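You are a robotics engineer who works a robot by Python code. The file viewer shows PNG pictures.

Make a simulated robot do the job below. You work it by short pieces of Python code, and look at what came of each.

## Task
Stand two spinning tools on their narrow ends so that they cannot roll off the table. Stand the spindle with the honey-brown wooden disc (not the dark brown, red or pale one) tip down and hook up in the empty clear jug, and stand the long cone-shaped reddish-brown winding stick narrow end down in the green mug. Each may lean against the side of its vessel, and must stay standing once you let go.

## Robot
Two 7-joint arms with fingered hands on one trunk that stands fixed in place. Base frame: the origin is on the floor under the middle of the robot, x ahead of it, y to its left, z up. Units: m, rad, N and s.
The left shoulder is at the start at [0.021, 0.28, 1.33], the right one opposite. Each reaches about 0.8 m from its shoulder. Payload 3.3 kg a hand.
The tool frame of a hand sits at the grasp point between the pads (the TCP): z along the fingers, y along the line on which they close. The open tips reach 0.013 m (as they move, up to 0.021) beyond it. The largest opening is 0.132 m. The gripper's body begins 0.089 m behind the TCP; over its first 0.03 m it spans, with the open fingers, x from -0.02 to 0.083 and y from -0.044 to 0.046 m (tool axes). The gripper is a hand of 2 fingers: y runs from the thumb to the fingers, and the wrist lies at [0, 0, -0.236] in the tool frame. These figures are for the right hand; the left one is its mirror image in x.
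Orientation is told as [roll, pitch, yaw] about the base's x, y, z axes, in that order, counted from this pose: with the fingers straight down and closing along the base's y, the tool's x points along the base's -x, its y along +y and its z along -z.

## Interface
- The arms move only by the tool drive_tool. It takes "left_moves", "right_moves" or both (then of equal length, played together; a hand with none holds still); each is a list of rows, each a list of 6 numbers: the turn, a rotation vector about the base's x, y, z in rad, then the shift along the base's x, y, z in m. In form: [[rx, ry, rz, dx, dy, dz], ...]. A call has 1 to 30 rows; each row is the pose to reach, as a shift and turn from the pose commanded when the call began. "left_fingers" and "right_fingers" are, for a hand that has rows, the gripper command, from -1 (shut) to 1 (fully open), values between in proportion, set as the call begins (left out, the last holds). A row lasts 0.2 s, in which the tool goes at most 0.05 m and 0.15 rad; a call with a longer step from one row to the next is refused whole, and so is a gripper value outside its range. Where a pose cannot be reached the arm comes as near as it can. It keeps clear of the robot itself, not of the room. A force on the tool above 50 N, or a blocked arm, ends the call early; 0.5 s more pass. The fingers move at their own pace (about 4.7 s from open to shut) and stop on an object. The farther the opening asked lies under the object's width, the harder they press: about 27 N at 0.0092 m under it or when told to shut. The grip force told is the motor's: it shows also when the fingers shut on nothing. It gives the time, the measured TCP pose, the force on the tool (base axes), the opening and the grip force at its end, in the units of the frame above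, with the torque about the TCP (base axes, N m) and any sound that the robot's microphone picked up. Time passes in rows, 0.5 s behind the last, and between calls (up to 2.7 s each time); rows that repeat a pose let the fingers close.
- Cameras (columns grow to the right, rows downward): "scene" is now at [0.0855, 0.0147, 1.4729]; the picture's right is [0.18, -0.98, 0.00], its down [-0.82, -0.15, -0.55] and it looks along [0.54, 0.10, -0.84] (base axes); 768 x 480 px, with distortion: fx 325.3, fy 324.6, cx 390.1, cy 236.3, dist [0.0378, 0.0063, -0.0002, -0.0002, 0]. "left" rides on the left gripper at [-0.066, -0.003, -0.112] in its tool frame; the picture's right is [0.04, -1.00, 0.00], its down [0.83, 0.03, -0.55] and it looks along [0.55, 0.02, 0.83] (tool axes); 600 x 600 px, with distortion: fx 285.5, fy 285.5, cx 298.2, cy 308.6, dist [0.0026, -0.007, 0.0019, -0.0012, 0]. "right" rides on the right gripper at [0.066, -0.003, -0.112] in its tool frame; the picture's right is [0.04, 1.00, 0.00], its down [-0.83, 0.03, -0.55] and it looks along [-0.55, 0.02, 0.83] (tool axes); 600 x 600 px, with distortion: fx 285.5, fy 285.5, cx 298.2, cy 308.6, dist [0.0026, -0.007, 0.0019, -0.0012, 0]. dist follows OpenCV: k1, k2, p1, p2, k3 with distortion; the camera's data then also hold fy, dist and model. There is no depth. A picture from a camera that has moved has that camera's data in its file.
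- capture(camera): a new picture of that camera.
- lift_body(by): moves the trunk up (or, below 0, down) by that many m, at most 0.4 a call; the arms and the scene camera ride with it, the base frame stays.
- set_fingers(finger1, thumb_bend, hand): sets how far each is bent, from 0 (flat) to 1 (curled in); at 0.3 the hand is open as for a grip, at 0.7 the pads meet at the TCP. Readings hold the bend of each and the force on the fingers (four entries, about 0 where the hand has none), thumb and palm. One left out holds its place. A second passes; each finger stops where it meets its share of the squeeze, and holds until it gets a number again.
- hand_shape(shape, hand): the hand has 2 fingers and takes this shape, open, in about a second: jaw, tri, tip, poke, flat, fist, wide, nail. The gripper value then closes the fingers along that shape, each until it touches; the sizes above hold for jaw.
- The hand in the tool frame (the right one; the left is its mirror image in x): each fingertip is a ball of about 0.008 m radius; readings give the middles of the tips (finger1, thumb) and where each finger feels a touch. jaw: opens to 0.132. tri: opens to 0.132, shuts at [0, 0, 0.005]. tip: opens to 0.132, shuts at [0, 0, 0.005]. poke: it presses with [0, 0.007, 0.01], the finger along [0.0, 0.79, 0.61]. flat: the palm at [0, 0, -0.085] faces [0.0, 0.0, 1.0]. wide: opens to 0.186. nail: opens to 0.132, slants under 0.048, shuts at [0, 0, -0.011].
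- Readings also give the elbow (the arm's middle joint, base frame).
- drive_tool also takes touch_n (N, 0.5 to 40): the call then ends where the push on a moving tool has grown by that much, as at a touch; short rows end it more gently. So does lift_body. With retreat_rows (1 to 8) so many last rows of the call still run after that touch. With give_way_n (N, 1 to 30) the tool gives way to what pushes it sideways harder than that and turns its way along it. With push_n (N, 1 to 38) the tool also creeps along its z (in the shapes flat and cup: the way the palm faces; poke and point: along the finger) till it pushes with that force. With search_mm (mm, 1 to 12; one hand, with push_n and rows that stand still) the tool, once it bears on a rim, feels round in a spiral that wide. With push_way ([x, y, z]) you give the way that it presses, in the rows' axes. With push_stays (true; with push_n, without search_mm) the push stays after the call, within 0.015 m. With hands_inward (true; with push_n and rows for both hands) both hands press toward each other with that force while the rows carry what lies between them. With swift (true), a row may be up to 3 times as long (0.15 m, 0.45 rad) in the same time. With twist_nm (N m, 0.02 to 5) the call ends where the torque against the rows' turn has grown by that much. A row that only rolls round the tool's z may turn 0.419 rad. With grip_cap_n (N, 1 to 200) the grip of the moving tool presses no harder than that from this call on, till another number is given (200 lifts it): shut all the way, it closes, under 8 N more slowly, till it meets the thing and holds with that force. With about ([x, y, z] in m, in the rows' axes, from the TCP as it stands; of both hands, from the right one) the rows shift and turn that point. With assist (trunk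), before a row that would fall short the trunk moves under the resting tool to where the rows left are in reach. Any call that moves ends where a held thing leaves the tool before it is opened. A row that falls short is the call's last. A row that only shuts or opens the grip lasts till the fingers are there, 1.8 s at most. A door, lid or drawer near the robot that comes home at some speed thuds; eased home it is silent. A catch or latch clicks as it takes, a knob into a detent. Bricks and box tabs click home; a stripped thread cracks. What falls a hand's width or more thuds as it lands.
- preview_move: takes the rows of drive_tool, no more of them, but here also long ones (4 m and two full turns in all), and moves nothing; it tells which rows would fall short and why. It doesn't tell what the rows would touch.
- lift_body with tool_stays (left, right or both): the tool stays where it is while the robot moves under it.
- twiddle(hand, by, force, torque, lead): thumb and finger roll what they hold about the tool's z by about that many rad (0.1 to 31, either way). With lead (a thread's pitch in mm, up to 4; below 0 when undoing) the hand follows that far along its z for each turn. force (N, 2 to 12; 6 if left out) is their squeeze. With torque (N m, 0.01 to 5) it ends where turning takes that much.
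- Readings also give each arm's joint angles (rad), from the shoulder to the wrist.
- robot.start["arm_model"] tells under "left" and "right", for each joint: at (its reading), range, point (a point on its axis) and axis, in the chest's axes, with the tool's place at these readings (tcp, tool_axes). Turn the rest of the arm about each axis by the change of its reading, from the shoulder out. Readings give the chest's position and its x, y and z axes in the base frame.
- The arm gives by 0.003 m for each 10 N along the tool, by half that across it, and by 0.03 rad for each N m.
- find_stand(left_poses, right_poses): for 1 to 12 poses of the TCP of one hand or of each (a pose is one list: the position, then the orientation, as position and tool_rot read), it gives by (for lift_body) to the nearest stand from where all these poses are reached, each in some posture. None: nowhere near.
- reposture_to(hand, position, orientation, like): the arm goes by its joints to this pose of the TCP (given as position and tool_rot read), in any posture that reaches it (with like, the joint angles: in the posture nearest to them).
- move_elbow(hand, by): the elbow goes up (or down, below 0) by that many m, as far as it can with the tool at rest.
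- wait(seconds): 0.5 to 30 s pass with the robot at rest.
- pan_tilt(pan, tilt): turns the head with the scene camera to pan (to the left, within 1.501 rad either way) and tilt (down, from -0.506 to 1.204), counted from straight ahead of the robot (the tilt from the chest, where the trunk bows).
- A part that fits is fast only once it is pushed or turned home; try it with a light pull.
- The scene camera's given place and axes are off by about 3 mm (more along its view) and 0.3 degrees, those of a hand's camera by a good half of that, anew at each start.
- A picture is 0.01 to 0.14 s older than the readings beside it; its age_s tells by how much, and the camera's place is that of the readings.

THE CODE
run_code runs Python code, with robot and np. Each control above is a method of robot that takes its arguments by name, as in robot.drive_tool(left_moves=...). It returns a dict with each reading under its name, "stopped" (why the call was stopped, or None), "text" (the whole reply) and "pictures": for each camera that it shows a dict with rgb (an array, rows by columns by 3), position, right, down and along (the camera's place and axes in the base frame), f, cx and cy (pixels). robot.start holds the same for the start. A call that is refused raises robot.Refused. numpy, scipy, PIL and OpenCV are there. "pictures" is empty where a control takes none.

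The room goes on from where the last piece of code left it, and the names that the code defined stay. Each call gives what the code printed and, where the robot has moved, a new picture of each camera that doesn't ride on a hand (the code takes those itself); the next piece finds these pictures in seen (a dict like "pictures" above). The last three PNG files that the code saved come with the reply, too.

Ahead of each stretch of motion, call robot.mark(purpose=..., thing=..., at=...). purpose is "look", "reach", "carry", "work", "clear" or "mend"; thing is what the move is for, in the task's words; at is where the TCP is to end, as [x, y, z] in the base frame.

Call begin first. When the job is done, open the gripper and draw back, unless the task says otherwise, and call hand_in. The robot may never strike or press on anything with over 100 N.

Request:
begin()

```text
The code runs in /workdir/runs/start0.
clock: 0.0
left_position: [0.3904, 0.3716, 1.2765]
left_tool_rot: [-0.002, 0.003, 0.0]
left_force: [-0.4, -0.2, 0.4]
left_wrist_torque: [0.02, 0.02, -0.02]
left_finger_gap: 0.1318
left_finger_force: 0.0
left_shape: jaw
left_bend: [0.3, 0.3]
left_finger forces: [0.0, 0.0, 0.0, 0.0, 0.0, 0.0]
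left_fingertips: [[0.0003, 0.0739, 0.005], [-0.0001, -0.0748, 0.0053]]
left_joint angles: [2.569, -0.18, 2.236, 1.511, 1.257, 0.988, -1.15]
left_elbow: [0.1938, 0.2492, 1.564]
right_position: [0.2841, 0.0065, 1.1925]
right_tool_rot: [-0.003, -0.001, -0.002]
right_force: [0.0, -0.2, -0.5]
right_wrist_torque: [0.04, -0.03, 0.0]
right_finger_gap: 0.1317
right_finger_force: 0.0
right_shape: jaw
right_bend: [0.3, 0.3]
right_finger forces: [0.0, 0.0, 0.0, 0.0, 0.1, 0.1]
right_fingertips: [[0.0007, 0.0736, 0.0055], [0.0001, -0.0741, 0.0054]]
right_joint angles: [2.327, -0.157, -1.724, 1.667, -1.194, 0.705, 1.902]
right_elbow: [0.2321, -0.2067, 1.52]
trunk travel left (down, up): [-0.611, 0.15]
chest position: [0.0049, 0.0014, 1.3296]
chest axes: [[1.0, 0.0, -0.0074], [0.0, 1.0, -0.0012], [0.0074, 0.0012, 1.0]]
head pan, tilt: [0.183, 0.986]
at 0 s; pictures: scene
```

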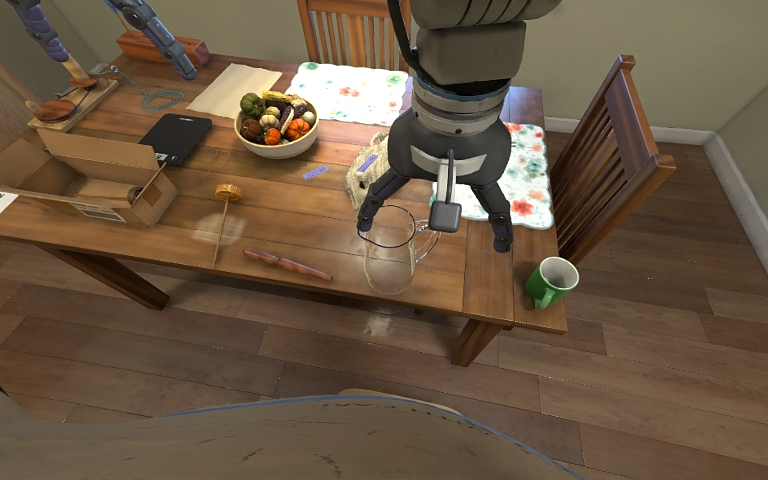

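```python
import numpy as np, cv2, json
from PIL import Image
print(robot.start.keys())
print(robot.start['arm_model'])
P={}
for c in ['scene','left','right']:
    r=robot.capture(camera=c)
    p=r['pictures'][c]
    P[c]=p
    print(c,{k:v for k,v in p.items() if k!='rgb'})
    im=Image.fromarray(p['rgb'])
    if c=='scene': im=im.resize((1536,960),Image.LANCZOS)
    else: im=im.resize((1200,1200),Image.LANCZOS)
    im.save(c+'0.png')
```

```text
dict_keys(['stopped', 'text', 'clock', 'left_position', 'left_tool_rot', 'left_force', 'left_wrist_torque', 'left_finger_gap', 'left_finger_force', 'left_shape', 'left_bend', 'left_finger forces', 'left_fingertips', 'left_joint angles', 'left_elbow', 'right_position', 'right_tool_rot', 'right_force', 'right_wrist_torque', 'right_finger_gap', 'right_finger_force', 'right_shape', 'right_bend', 'right_finger forces', 'right_fingertips', 'right_joint angles', 'right_elbow', 'trunk travel left (down, up)', 'chest position', 'chest axes', 'head pan, tilt', 'pictures', 'arm_model'])
{'left': {'at': [2.5693, -0.17977, 2.23542, 1.51111, 1.25611, 0.98873, -1.14982], 'range': [[-1.15192, 2.96706], [-0.40143, 2.56563], [-2.56563, 2.56563], [0.03491, 2.51327], [-1.46608, 1.46608], [-2.00713, 2.00713], [-3.00197, 3.00197]], 'point': [[0.0156, 0.2125, 0.0012], [0.0156, 0.2786, 0.0013], [0.0619, 0.2629, 0.0737], [0.1868, 0.2481, 0.2366], [0.3248, 0.3928, 0.228], [0.3791, 0.3687, 0.1896], [0.3796, 0.3687, 0.1346]], 'axis': [[0.0, -1.0, -0.0012], [-0.8424, -0.0007, 0.5388], [-0.5301, 0.1799, -0.8286], [-0.6036, 0.6062, 0.5178], [-0.4937, 0.2257, -0.8398], [0.4084, 0.9128, 0.0052], [-0.0097, -0.0014, 1.0]], 'slides': [False, False, False, False, False, False, False], 'tcp': [0.3814, 0.369, -0.0467], 'tool_axes': [[-1.0, -0.0002, -0.0097], [-0.0002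, 1.0, 0.0014], [0.0097, 0.0014, -1.0]]}, 'right': {'at': [2.32565, -0.15743, -1.72473, 1.66627, -1.19398, 0.70546, 1.90311], 'range': [[-1.15192, 2.96706], [-0.40143, 2.56563], [-2.56563, 2.56563], [0.03491, 2.51327], [-1.46608, 1.46608], [-2.00713, 2.00713], [-3.00197, 3.00197]], 'point': [[0.0156, -0.2158, 0.0007], [0.0156, -0.2819, 0.0006], [0.0783, -0.2682, 0.0599], [0.2242, -0.2088, 0.1923], [0.2295, -0.0123, 0.1553], [0.2734, 0.0027, 0.1019], [0.2739, 0.0028, 0.0469]], 'axis': [[0.0, -1.0, -0.0012], [0.6876, 0.0009, -0.7261], [0.7171, 0.156, 0.6793], [-0.697, 0.1505, 0.7011], [0.7131, 0.2484, 0.6556], [-0.3267, 0.9451, -0.0028], [0.0099, 0.0005, -1.0]], 'slides': [False, False, False, False, False, False, False], 'tcp': [0.2757, 0.0028, -0.1345], 'tool_axes': [[-1.0, -0.0005, -0.0099], [-0.0006, 1.0, 0.0005], [0.0099, 0.0005, -1.0]]}}
scene {'position': array([0.0855, 0.0147, 1.4729]), 'right': array([ 1.827e-01, -9.832e-01,  6.000e-04]), 'down': array([-0.8213, -0.1529, -0.5496]), 'along': array([ 0.5405,  0.0999, -0.8354]), 'f': 325.3, 'cx': 390.1, 'cy': 236.3, 'fy': 324.6, 'dist': array([ 0.0378,  0.0063, -0.0002, -0.0002,  0.    ]), 'model': 'radial', 'age_s': 0.051}
left {'position': array([0.4554, 0.3704, 1.3877]), 'right': array([-4.110e-02, -9.992e-01,  1.000e-04]), 'down': array([-0.8327,  0.0343,  0.5525]), 'along': array([-0.5521,  0.0226, -0.8334]), 'f': 285.5, 'cx': 298.2, 'cy': 308.6, 'fy': 285.5, 'dist': array([ 0.0026, -0.007 ,  0.0019, -0.0012,  0.    ]), 'model': 'radial', 'age_s': 0.049}
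right {'position': array([0.2184, 0.0031, 1.3039]), 'right': array([-4.010e-02,  9.992e-01, -8.000e-04]), 'down': array([0.8327, 0.0339, 0.5528]), 'along': array([ 0.5524,  0.0215, -0.8333]), 'f': 285.5, 'cx': 298.2, 'cy': 308.6, 'fy': 285.5, 'dist': array([ 0.0026, -0.007 ,  0.0019, -0.0012,  0.    ]), 'model': 'radial', 'age_s': 0.048}
at 0 s; pictures: scene0.png, left0.png, right0.png
```

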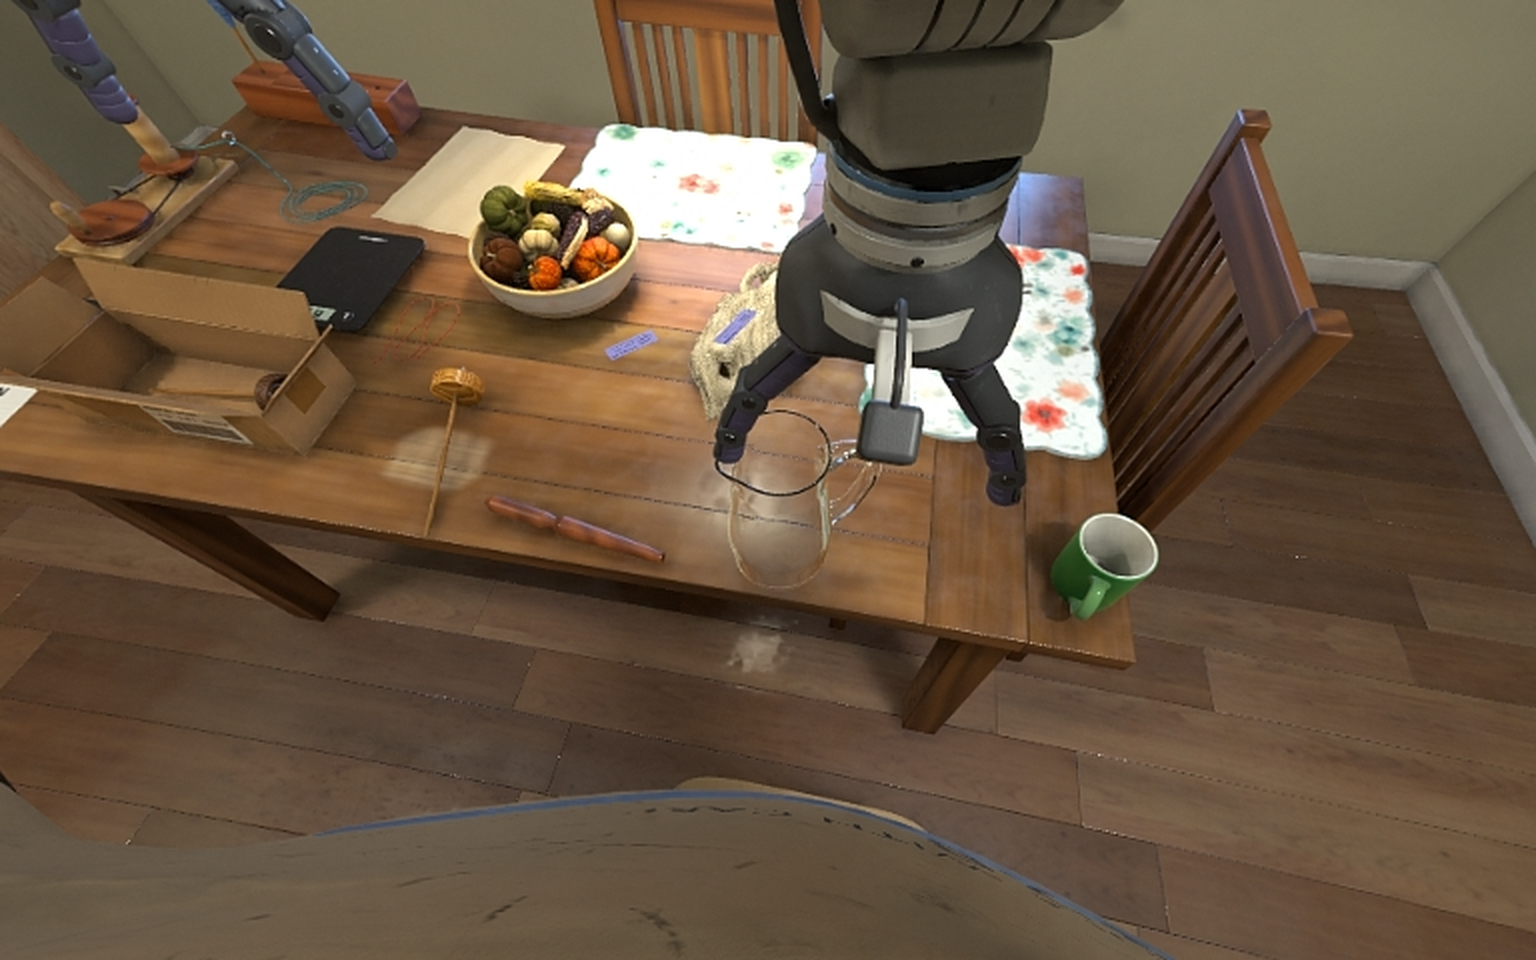

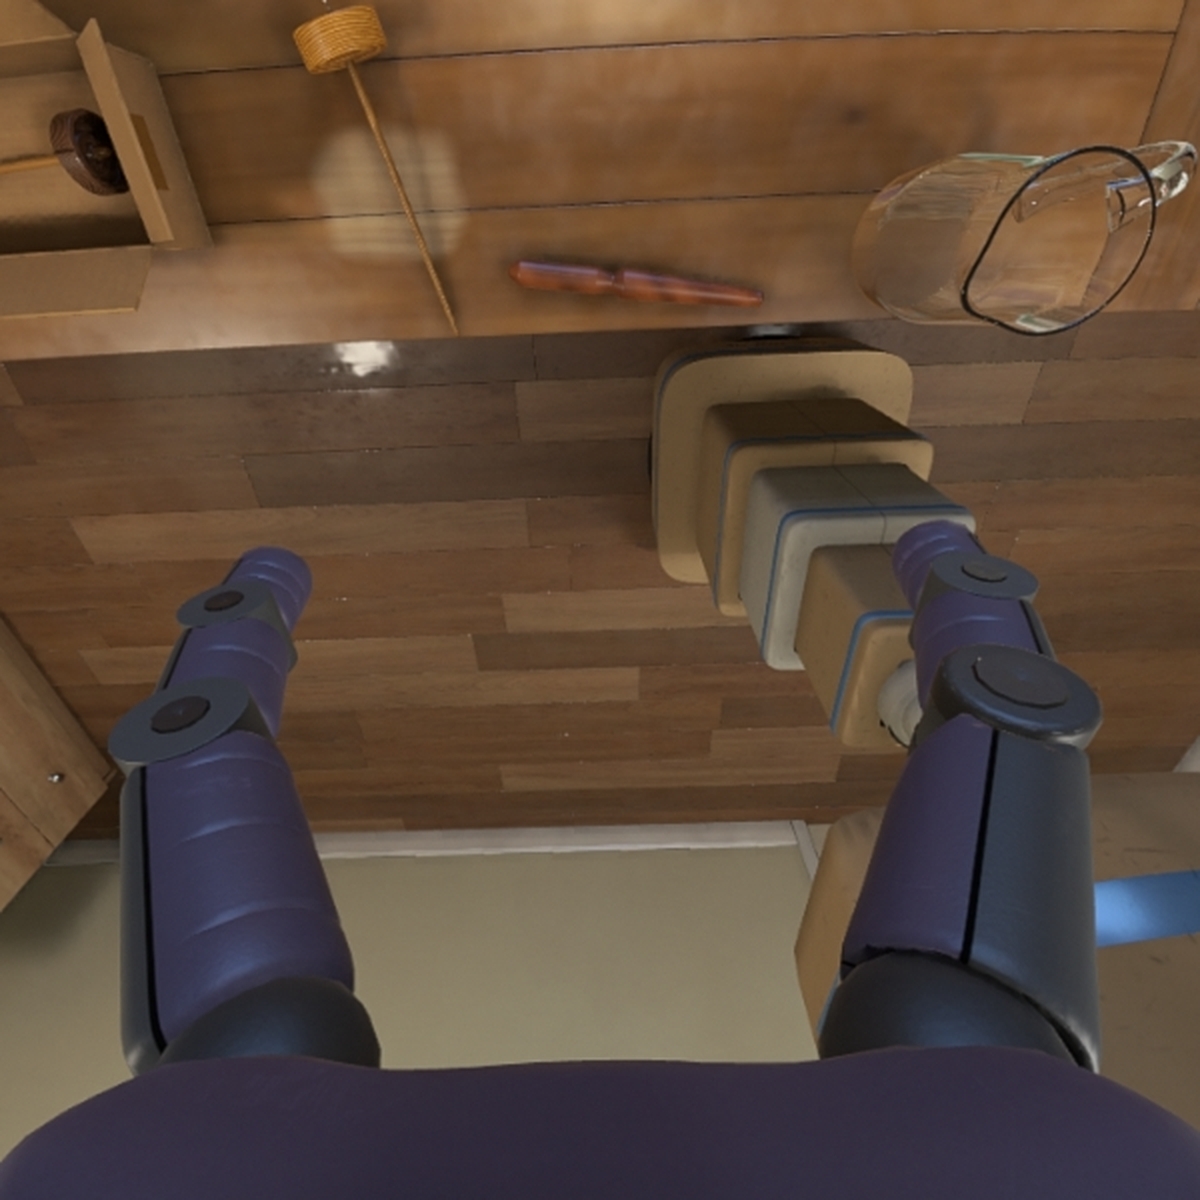

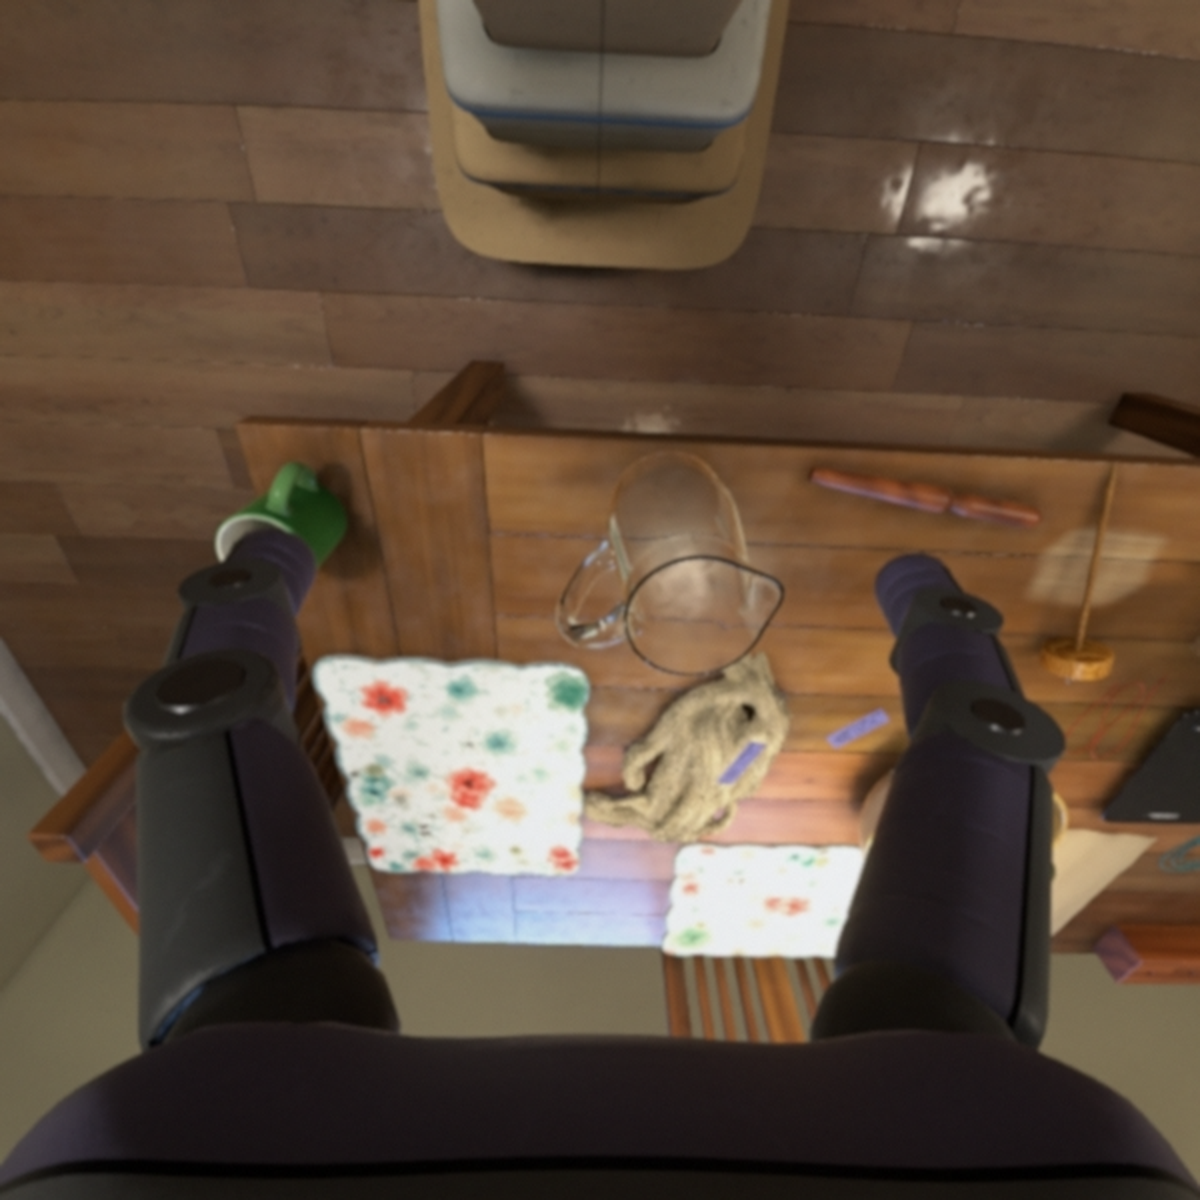

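```python
from PIL import ImageDraw
from scipy.spatial.transform import Rotation as Rot
def K(p): return np.array([[p['f'],0,p['cx']],[0,p.get('fy',p['f']),p['cy']],[0,0,1.]])
def Rc(p): return np.array([p['right'],p['down'],p['along']],float)
def ray(p,u,v):
    n=cv2.undistortPoints(np.array([[[u,v]]],float),K(p),np.array(p['dist'],float))[0,0]
    d=Rc(p).T@np.array([n[0],n[1],1.]); return np.array(p['position'],float),d/np.linalg.norm(d)
def proj(p,X):
    X=np.atleast_2d(np.array(X,float))
    Xc=(X-np.array(p['position']))@Rc(p).T
    uv,_=cv2.projectPoints(Xc,np.zeros(3),np.zeros(3),K(p),np.array(p['dist'],float))
    return uv[:,0,:]
def onz(p,u,v,z):
    o,d=ray(p,u,v); return o+d*(z-o[2])/d[2]
def tri(obs):
    A=np.zeros((3,3));b=np.zeros(3)
    for p,u,v in obs:
        o,d=ray(p,u,v);M=np.eye(3)-np.outer(d,d);A+=M;b+=M@o
    X=np.linalg.solve(A,b)
    return X,[np.round(proj(p,X)[0]-[u,v],1).tolist() for p,u,v in obs]
def crop(p,x0,y0,x1,y1,s,name=None,grid=10,pts=None,lines=None):
    im=Image.fromarray(p['rgb']).crop((x0,y0,x1,y1)).resize(((x1-x0)*s,(y1-y0)*s),Image.BICUBIC)
    d=ImageDraw.Draw(im)
    if grid:
        for x in range((x0//grid+1)*grid,x1,grid):
            X=(x-x0+.5)*s; d.line([(X,0),(X,8)],fill='yellow'); d.text((X-8,10),str(x),fill='yellow')
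            for y in range((y0//grid+1)*grid,y1,grid):
                Y=(y-y0+.5)*s; d.point((X,Y),fill='cyan')
        for y in range((y0//grid+1)*grid,y1,grid):
            Y=(y-y0+.5)*s; d.line([(0,Y),(8,Y)],fill='yellow'); d.text((10,Y-5),str(y),fill='yellow')
    if pts is not None:
        for u,v in proj(p,pts):
            X=(u-x0+.5)*s;Y=(v-y0+.5)*s; d.ellipse([X-1.5,Y-1.5,X+1.5,Y+1.5],fill='lime')
    if lines is not None:
        for L in lines:
            d.line([((u-x0+.5)*s,(v-y0+.5)*s) for u,v in proj(p,L)],fill='lime')
    if name: im.save(name)
    return im
crop(P['scene'],195,170,345,295,9,'a.png')
crop(P['left'],135,0,395,180,6,'b.png')
crop(P['right'],395,215,570,355,8,'c.png')
```

```text
at 0 s; pictures: a.png, b.png, c.png
```

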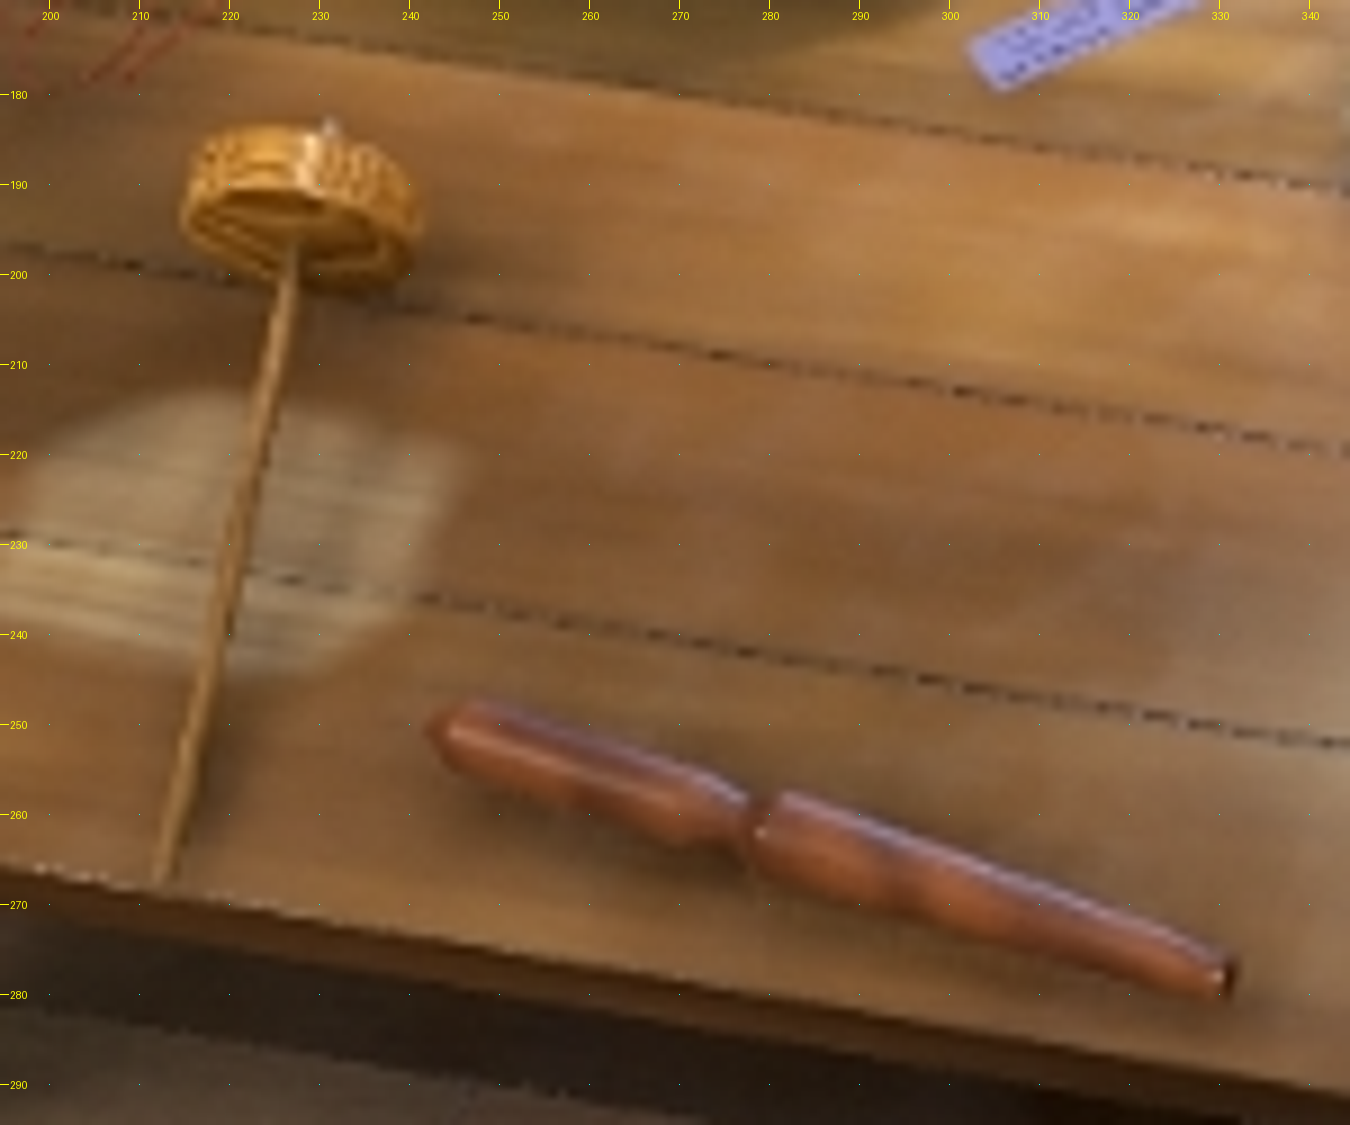

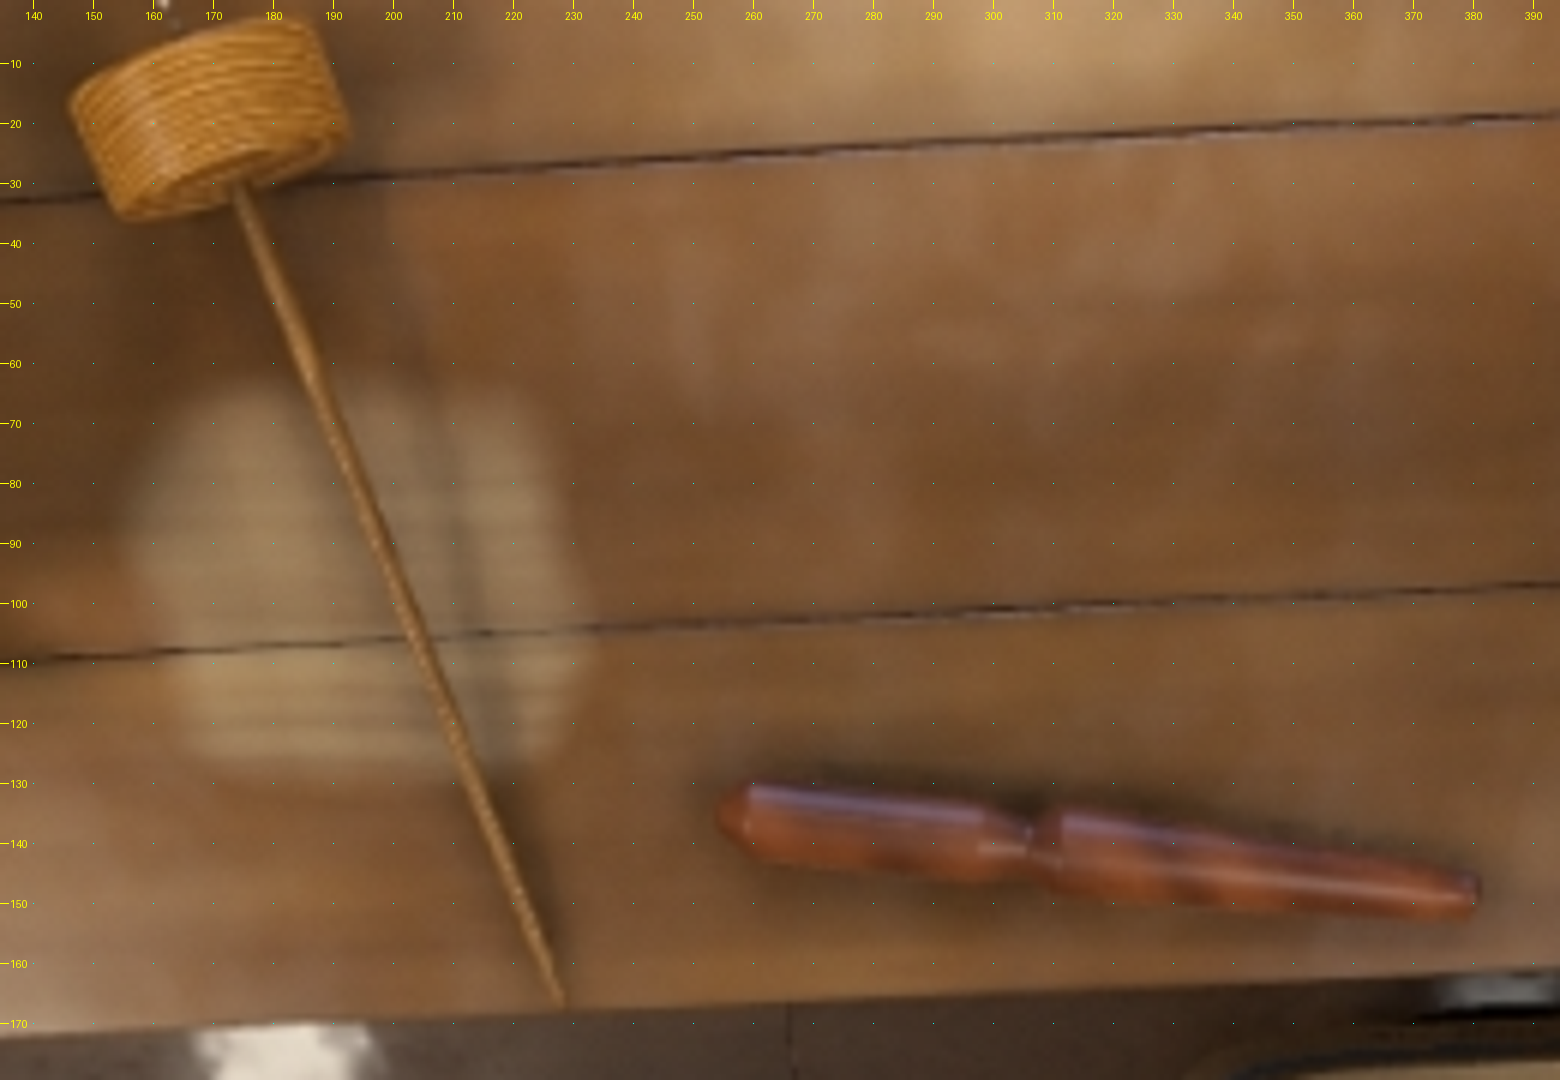

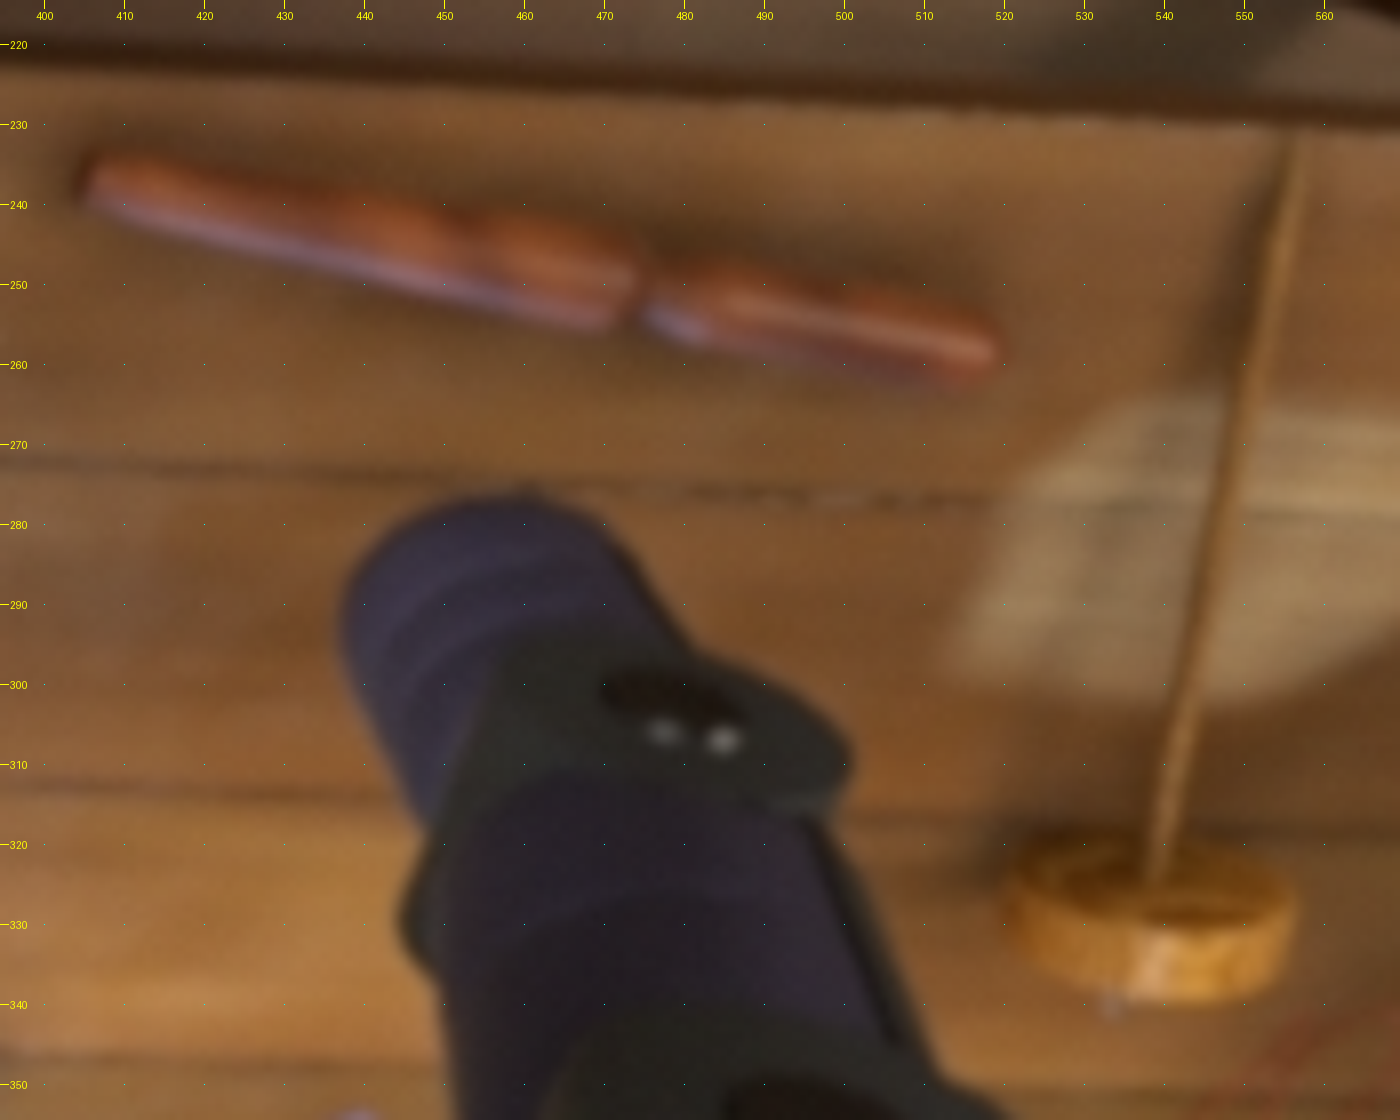

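```python
S,L,R=P['scene'],P['left'],P['right']
pts={'sp_tip':[(S,212.3,267.5),(L,228,167),(R,557,231)],
'sp_disc':[(S,227,196.5),(L,174,30),(R,538.5,325)],
'sp_hook':[(S,231.3,183.5),(L,161.5,0),(R,533.5,340)],
'st_fat':[(S,242,250),(L,253.7,135.3),(R,520,258.5)],
'st_neck':[(S,278,261),(L,305.5,140.3),(R,475,251)],
'st_tip':[(S,331.3,278),(L,381,149),(R,405,237)]}
T={}
for k,o in pts.items():
    T[k],e=tri(o);print(k,T[k].round(4),e)
crop(S,345,190,450,305,10,'a.png')
crop(L,415,55,600,180,8,'b.png')
crop(R,265,210,405,350,9,'c.png')
```

```text
sp_tip [0.3799 0.5148 0.7548] [[-0.6, -0.2], [-0.3, 1.3], [-2.1, 0.9]]
sp_disc [0.5787 0.5564 0.7886] [[-0.1, -1.3], [-0.3, 1.6], [-1.1, -0.9]]
sp_hook [0.6146 0.5598 0.7974] [[-1.0, -0.4], [1.2, -2.3], [0.2, -1.0]]
st_fat [0.4327 0.4546 0.7716] [[-0.2, -0.5], [-0.6, 1.5], [-1.6, 0.4]]
st_neck [0.4211 0.3587 0.7689] [[-0.7, -0.9], [-0.4, 1.2], [-1.9, -0.1]]
st_tip [0.4007 0.2157 0.7661] [[0.2, -0.5], [-1.0, 1.4], [-1.0, 0.5]]
at 0 s; pictures: a.png, b.png, c.png
```

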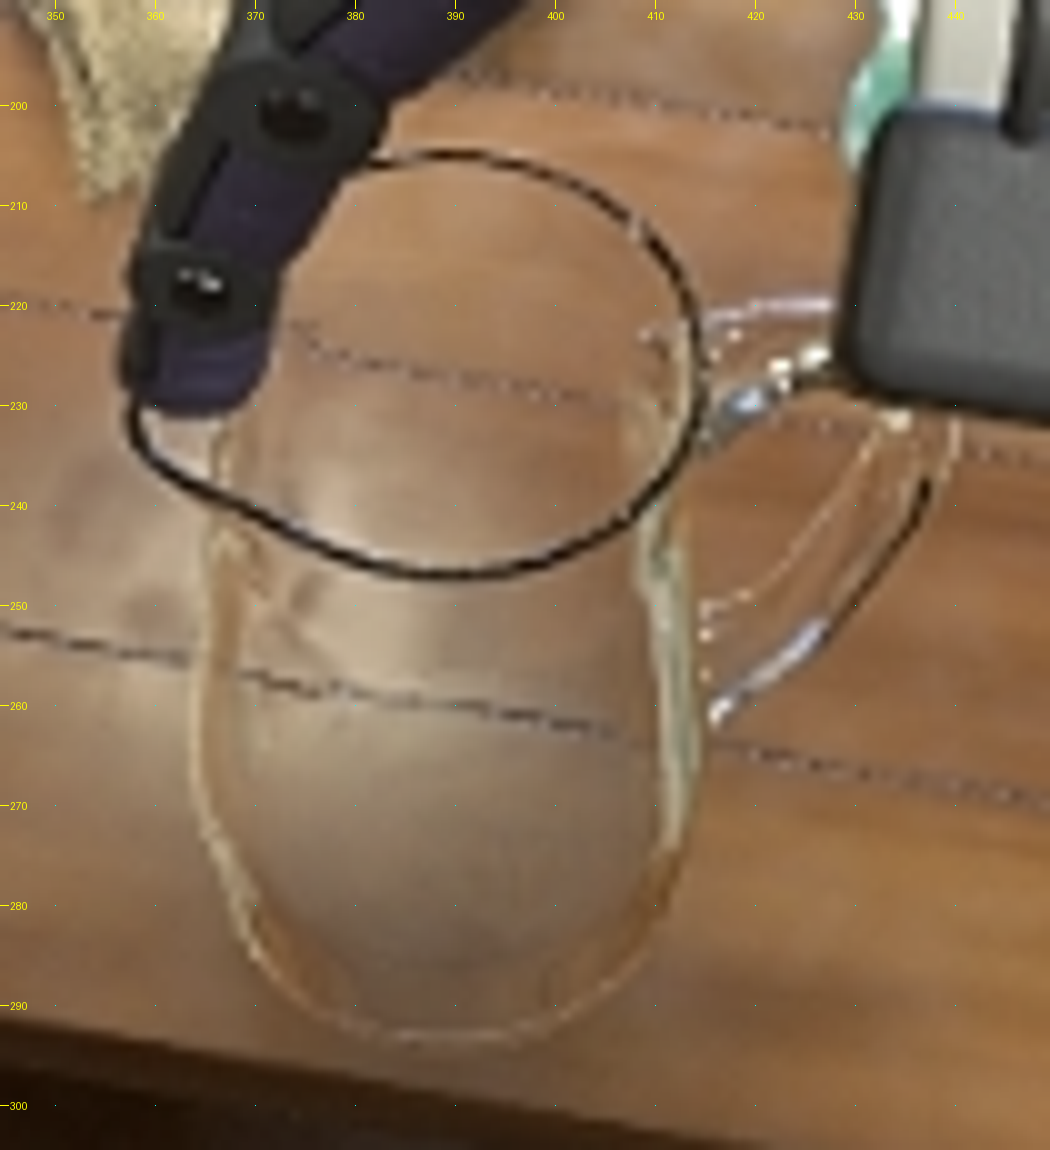

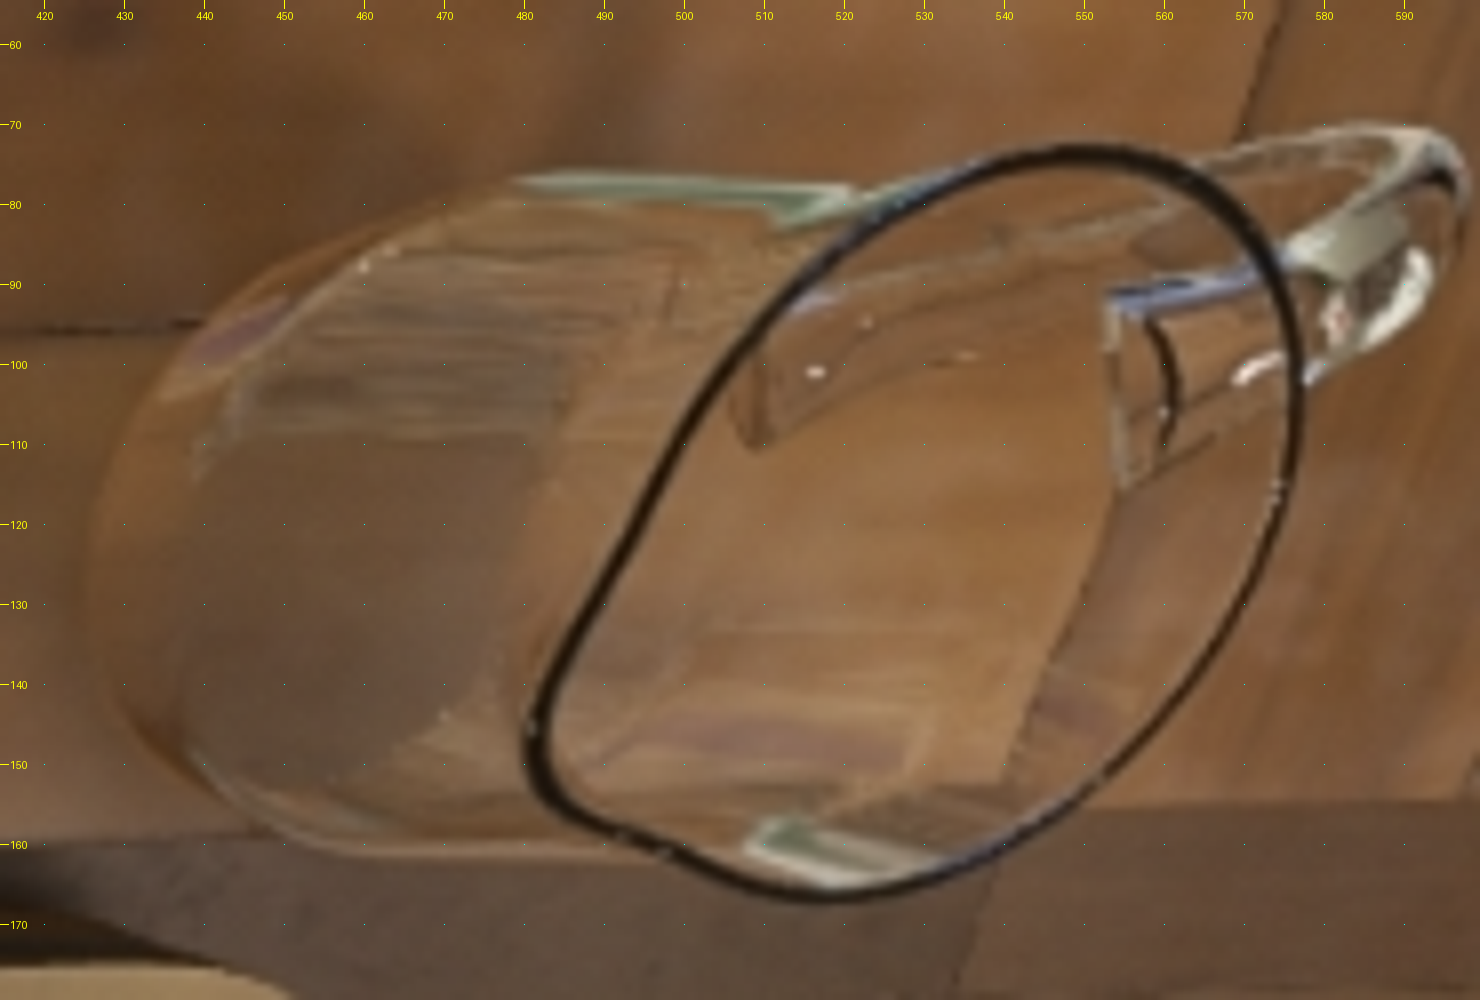

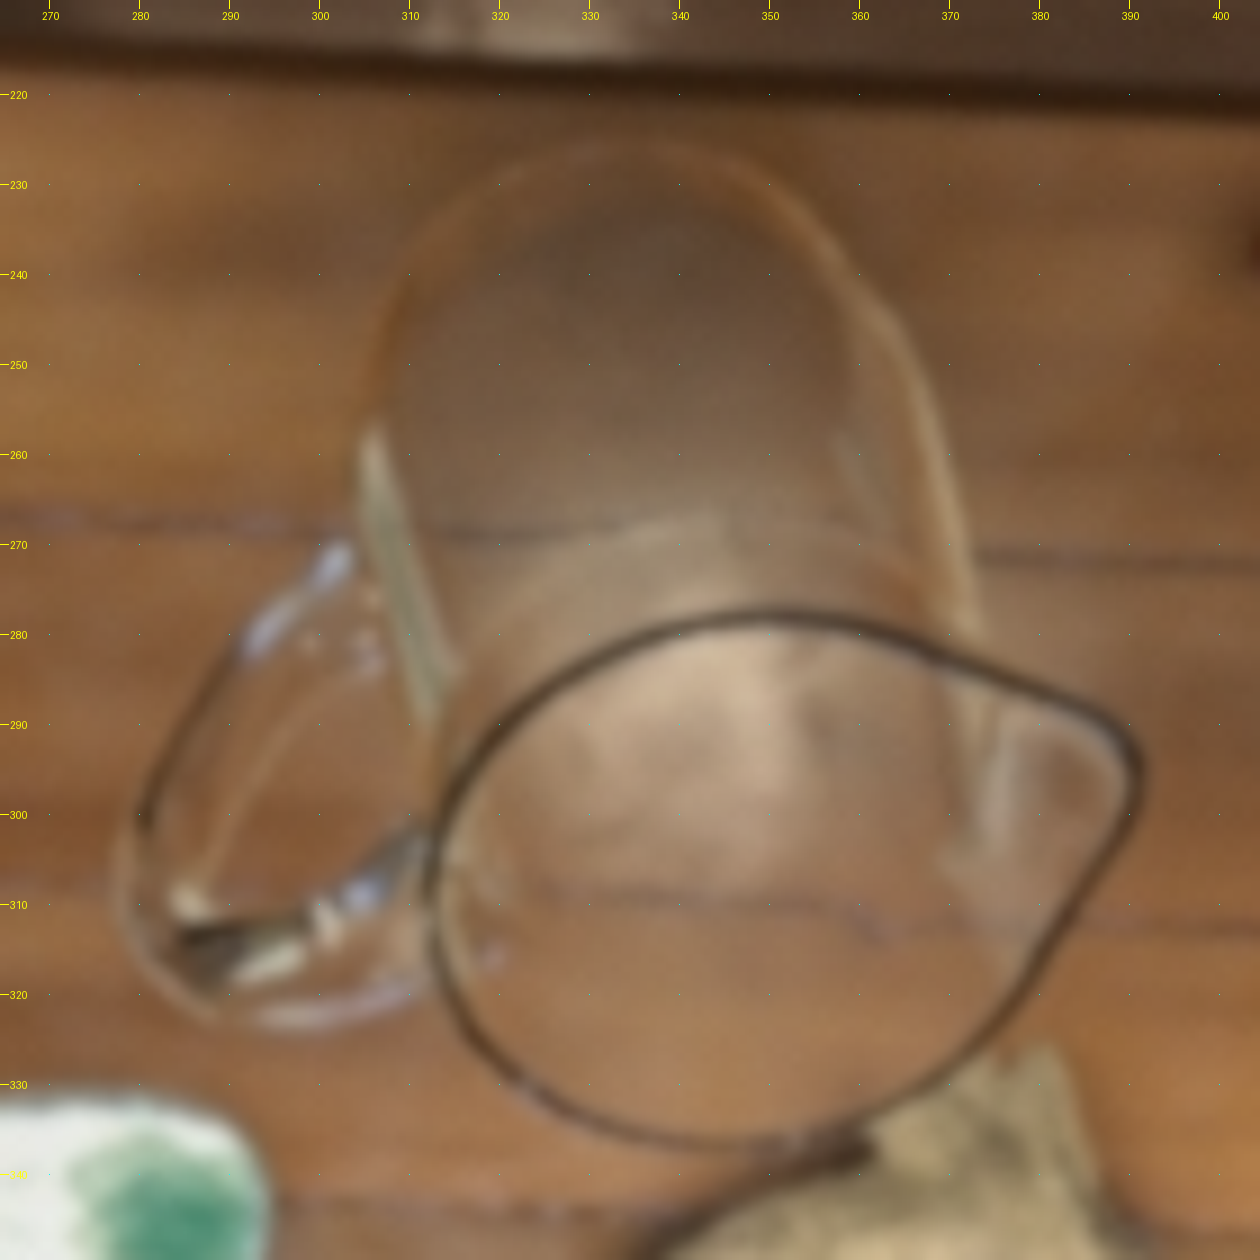

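```python
from scipy.optimize import least_squares
def fitcircle(obs,x0):
    def f(x):
        r=[]
        for p,uvs in obs:
            for u,v in uvs:
                X=onz(p,u,v,x[2]); r.append(np.hypot(X[0]-x[0],X[1]-x[1])-x[3])
        return r
    s=least_squares(f,x0); return s.x,np.round(s.fun,4)
jobs=[(S,[(390,205),(400,207),(410,214),(414.3,226),(410,238.5),(400,245),(390,247),(380,245.5)]),
(L,[(520,83.5),(535,76),(550,73.5),(565,78),(574,89),(576.5,102),(573,119),(564,137),(550,153),(535,162.5),(518,166.5)]),
(R,[(350,278),(335,281),(320,291),(312.5,308),(316,323),(330,333.5),(345,336.5),(360,334)])]
jug,e=fitcircle(jobs,[.43,.08,.93,.05]);print(jug,e)
print('spout',tri([(S,358,233),(L,481.5,150),(R,390.5,294)]))
crop(S,510,245,595,340,12,'a.png')
crop(R,95,200,190,295,12,'b.png')
print('table corner',tri([(S,567.5,331),(R,119.5,211)]))
```

```text
[0.44026513 0.08075482 0.96656945 0.04988674] [-0.0029 -0.0034 -0.0036 -0.0032 -0.0003  0.0005  0.0012  0.0013  0.0009
  0.0009  0.0015  0.0025  0.0033  0.0034  0.0022  0.0013  0.0006 -0.0007
 -0.0023 -0.0002 -0.0005 -0.0006 -0.0011 -0.0006 -0.0012 -0.0002  0.001 ]
spout (array([0.41210841, 0.13573331, 0.96687835]), [[0.4, -1.3], [-1.9, 1.7], [-1.0, -0.3]])
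table corner (array([ 0.37356452, -0.32360171,  0.76140482]), [[-0.1, 0.1], [-0.1, 0.1]])
at 0 s; pictures: a.png, b.png
```

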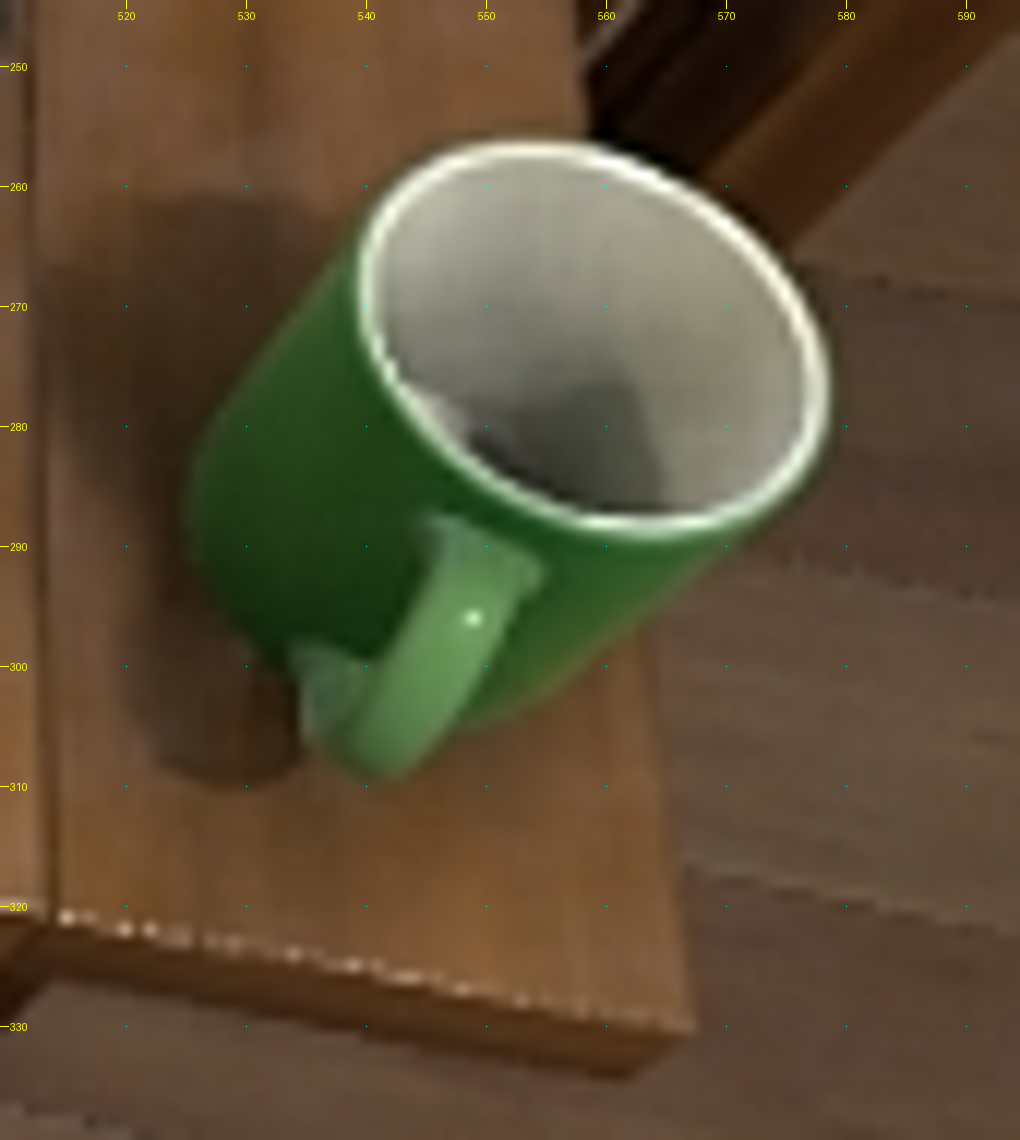

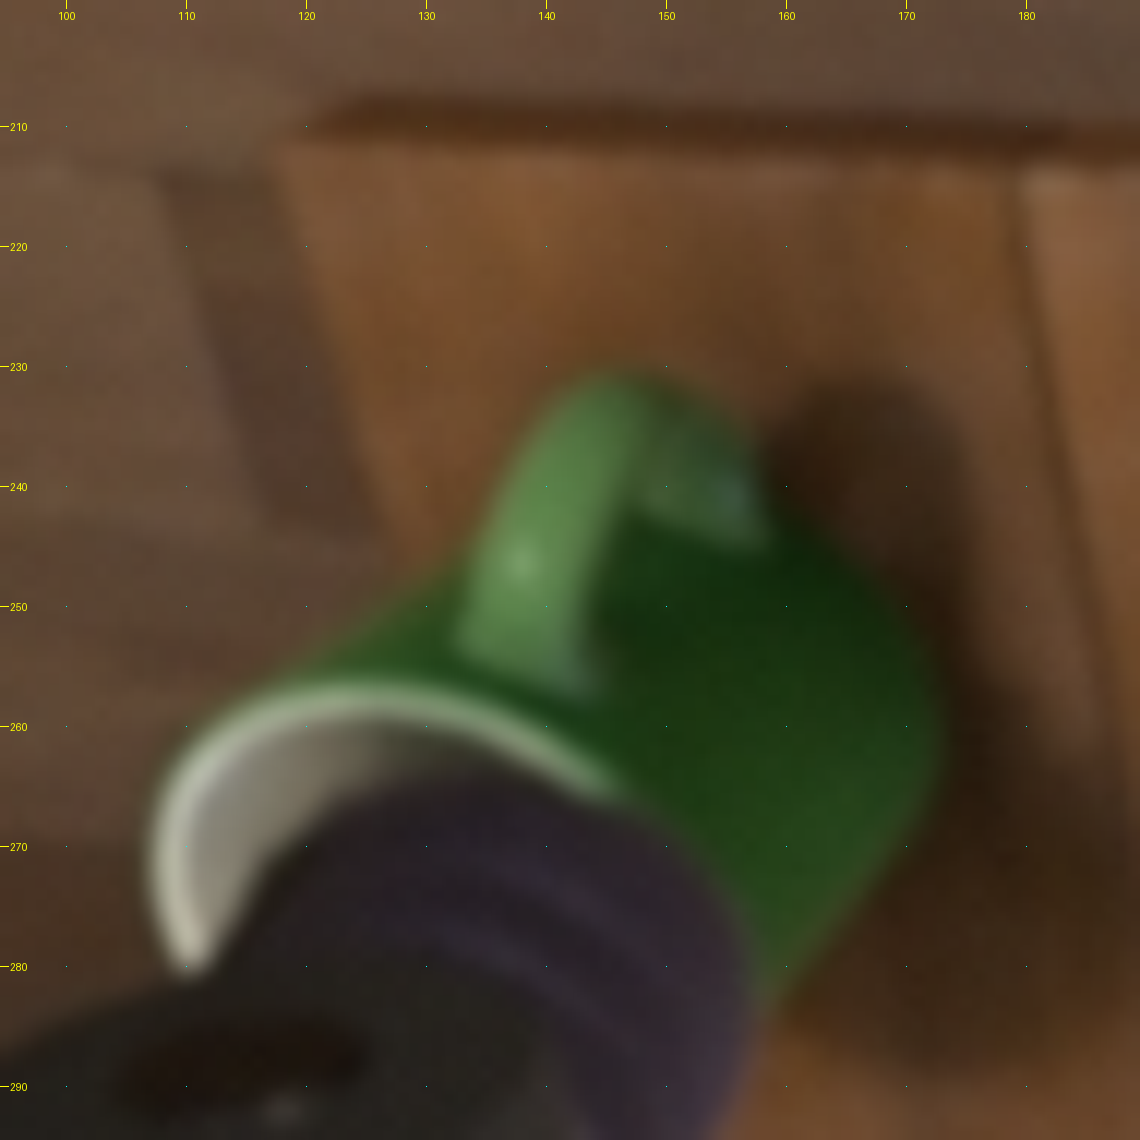

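```python
mobs=[(S,[(553,256.8),(562,258.7),(571,264),(576.5,271),(577.7,277),(575,284),(569,287.7),(562,288.3),(553,286),(545,280),(540.3,271),(541,263),(546,258.3)]),
(R,[(110.5,279),(108.5,271),(110.5,263.5),(117,258.8),(125,257.3),(135,259.5),(143,263.5)])]
mug,e=fitcircle(mobs,[.45,-.28,.86,.04]);print(mug,e)
def circ(c,r,z,n=40):
    a=np.linspace(0,2*np.pi,n);return np.c_[c[0]+r*np.cos(a),c[1]+r*np.sin(a),np.full(n,z)]
crop(S,510,245,595,340,10,'a.png',lines=[circ(mug,mug[3],mug[2]),circ(mug,mug[3],0.757)])
crop(S,345,190,450,305,8,'b.png',lines=[circ(jug,jug[3],jug[2]),circ(jug,jug[3],0.757)])
crop(S,0,10,260,240,6,'c.png',grid=20)
print('box corners', tri([(S,152,227.5),(L,106.5,123)]), tri([(S,177.5,192),(L,77,33)]),tri([(S,166,163),(L,46,10)]))
print('chair top',tri([(S,665,157),(R,18,417)]))
```

```text
[ 0.44644637 -0.26405865  0.88022974  0.03549297] [-0.0004 -0.0012 -0.0005  0.0004  0.0002  0.0001  0.0003  0.0005  0.0012
  0.0011  0.0004  0.0005  0.0001  0.0013  0.0005 -0.0001 -0.0012 -0.0012
 -0.0014 -0.0005]
box corners (array([0.46683145, 0.73080821, 0.74621892]), [[-0.4, 0.0], [0.2, -0.3]]) (array([0.59450183, 0.73132903, 0.74577423]), [[0.2, -0.0], [-0.2, 0.3]]) (array([0.59551956, 0.69507674, 0.86404913]), [[-0.5, 0.0], [0.4, -0.6]])
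chair top (array([ 0.58867697, -0.37398053,  1.06038872]), [[-0.1, 5.7], [0.5, 7.0]])
at 0 s; pictures: a.png, b.png, c.png
```

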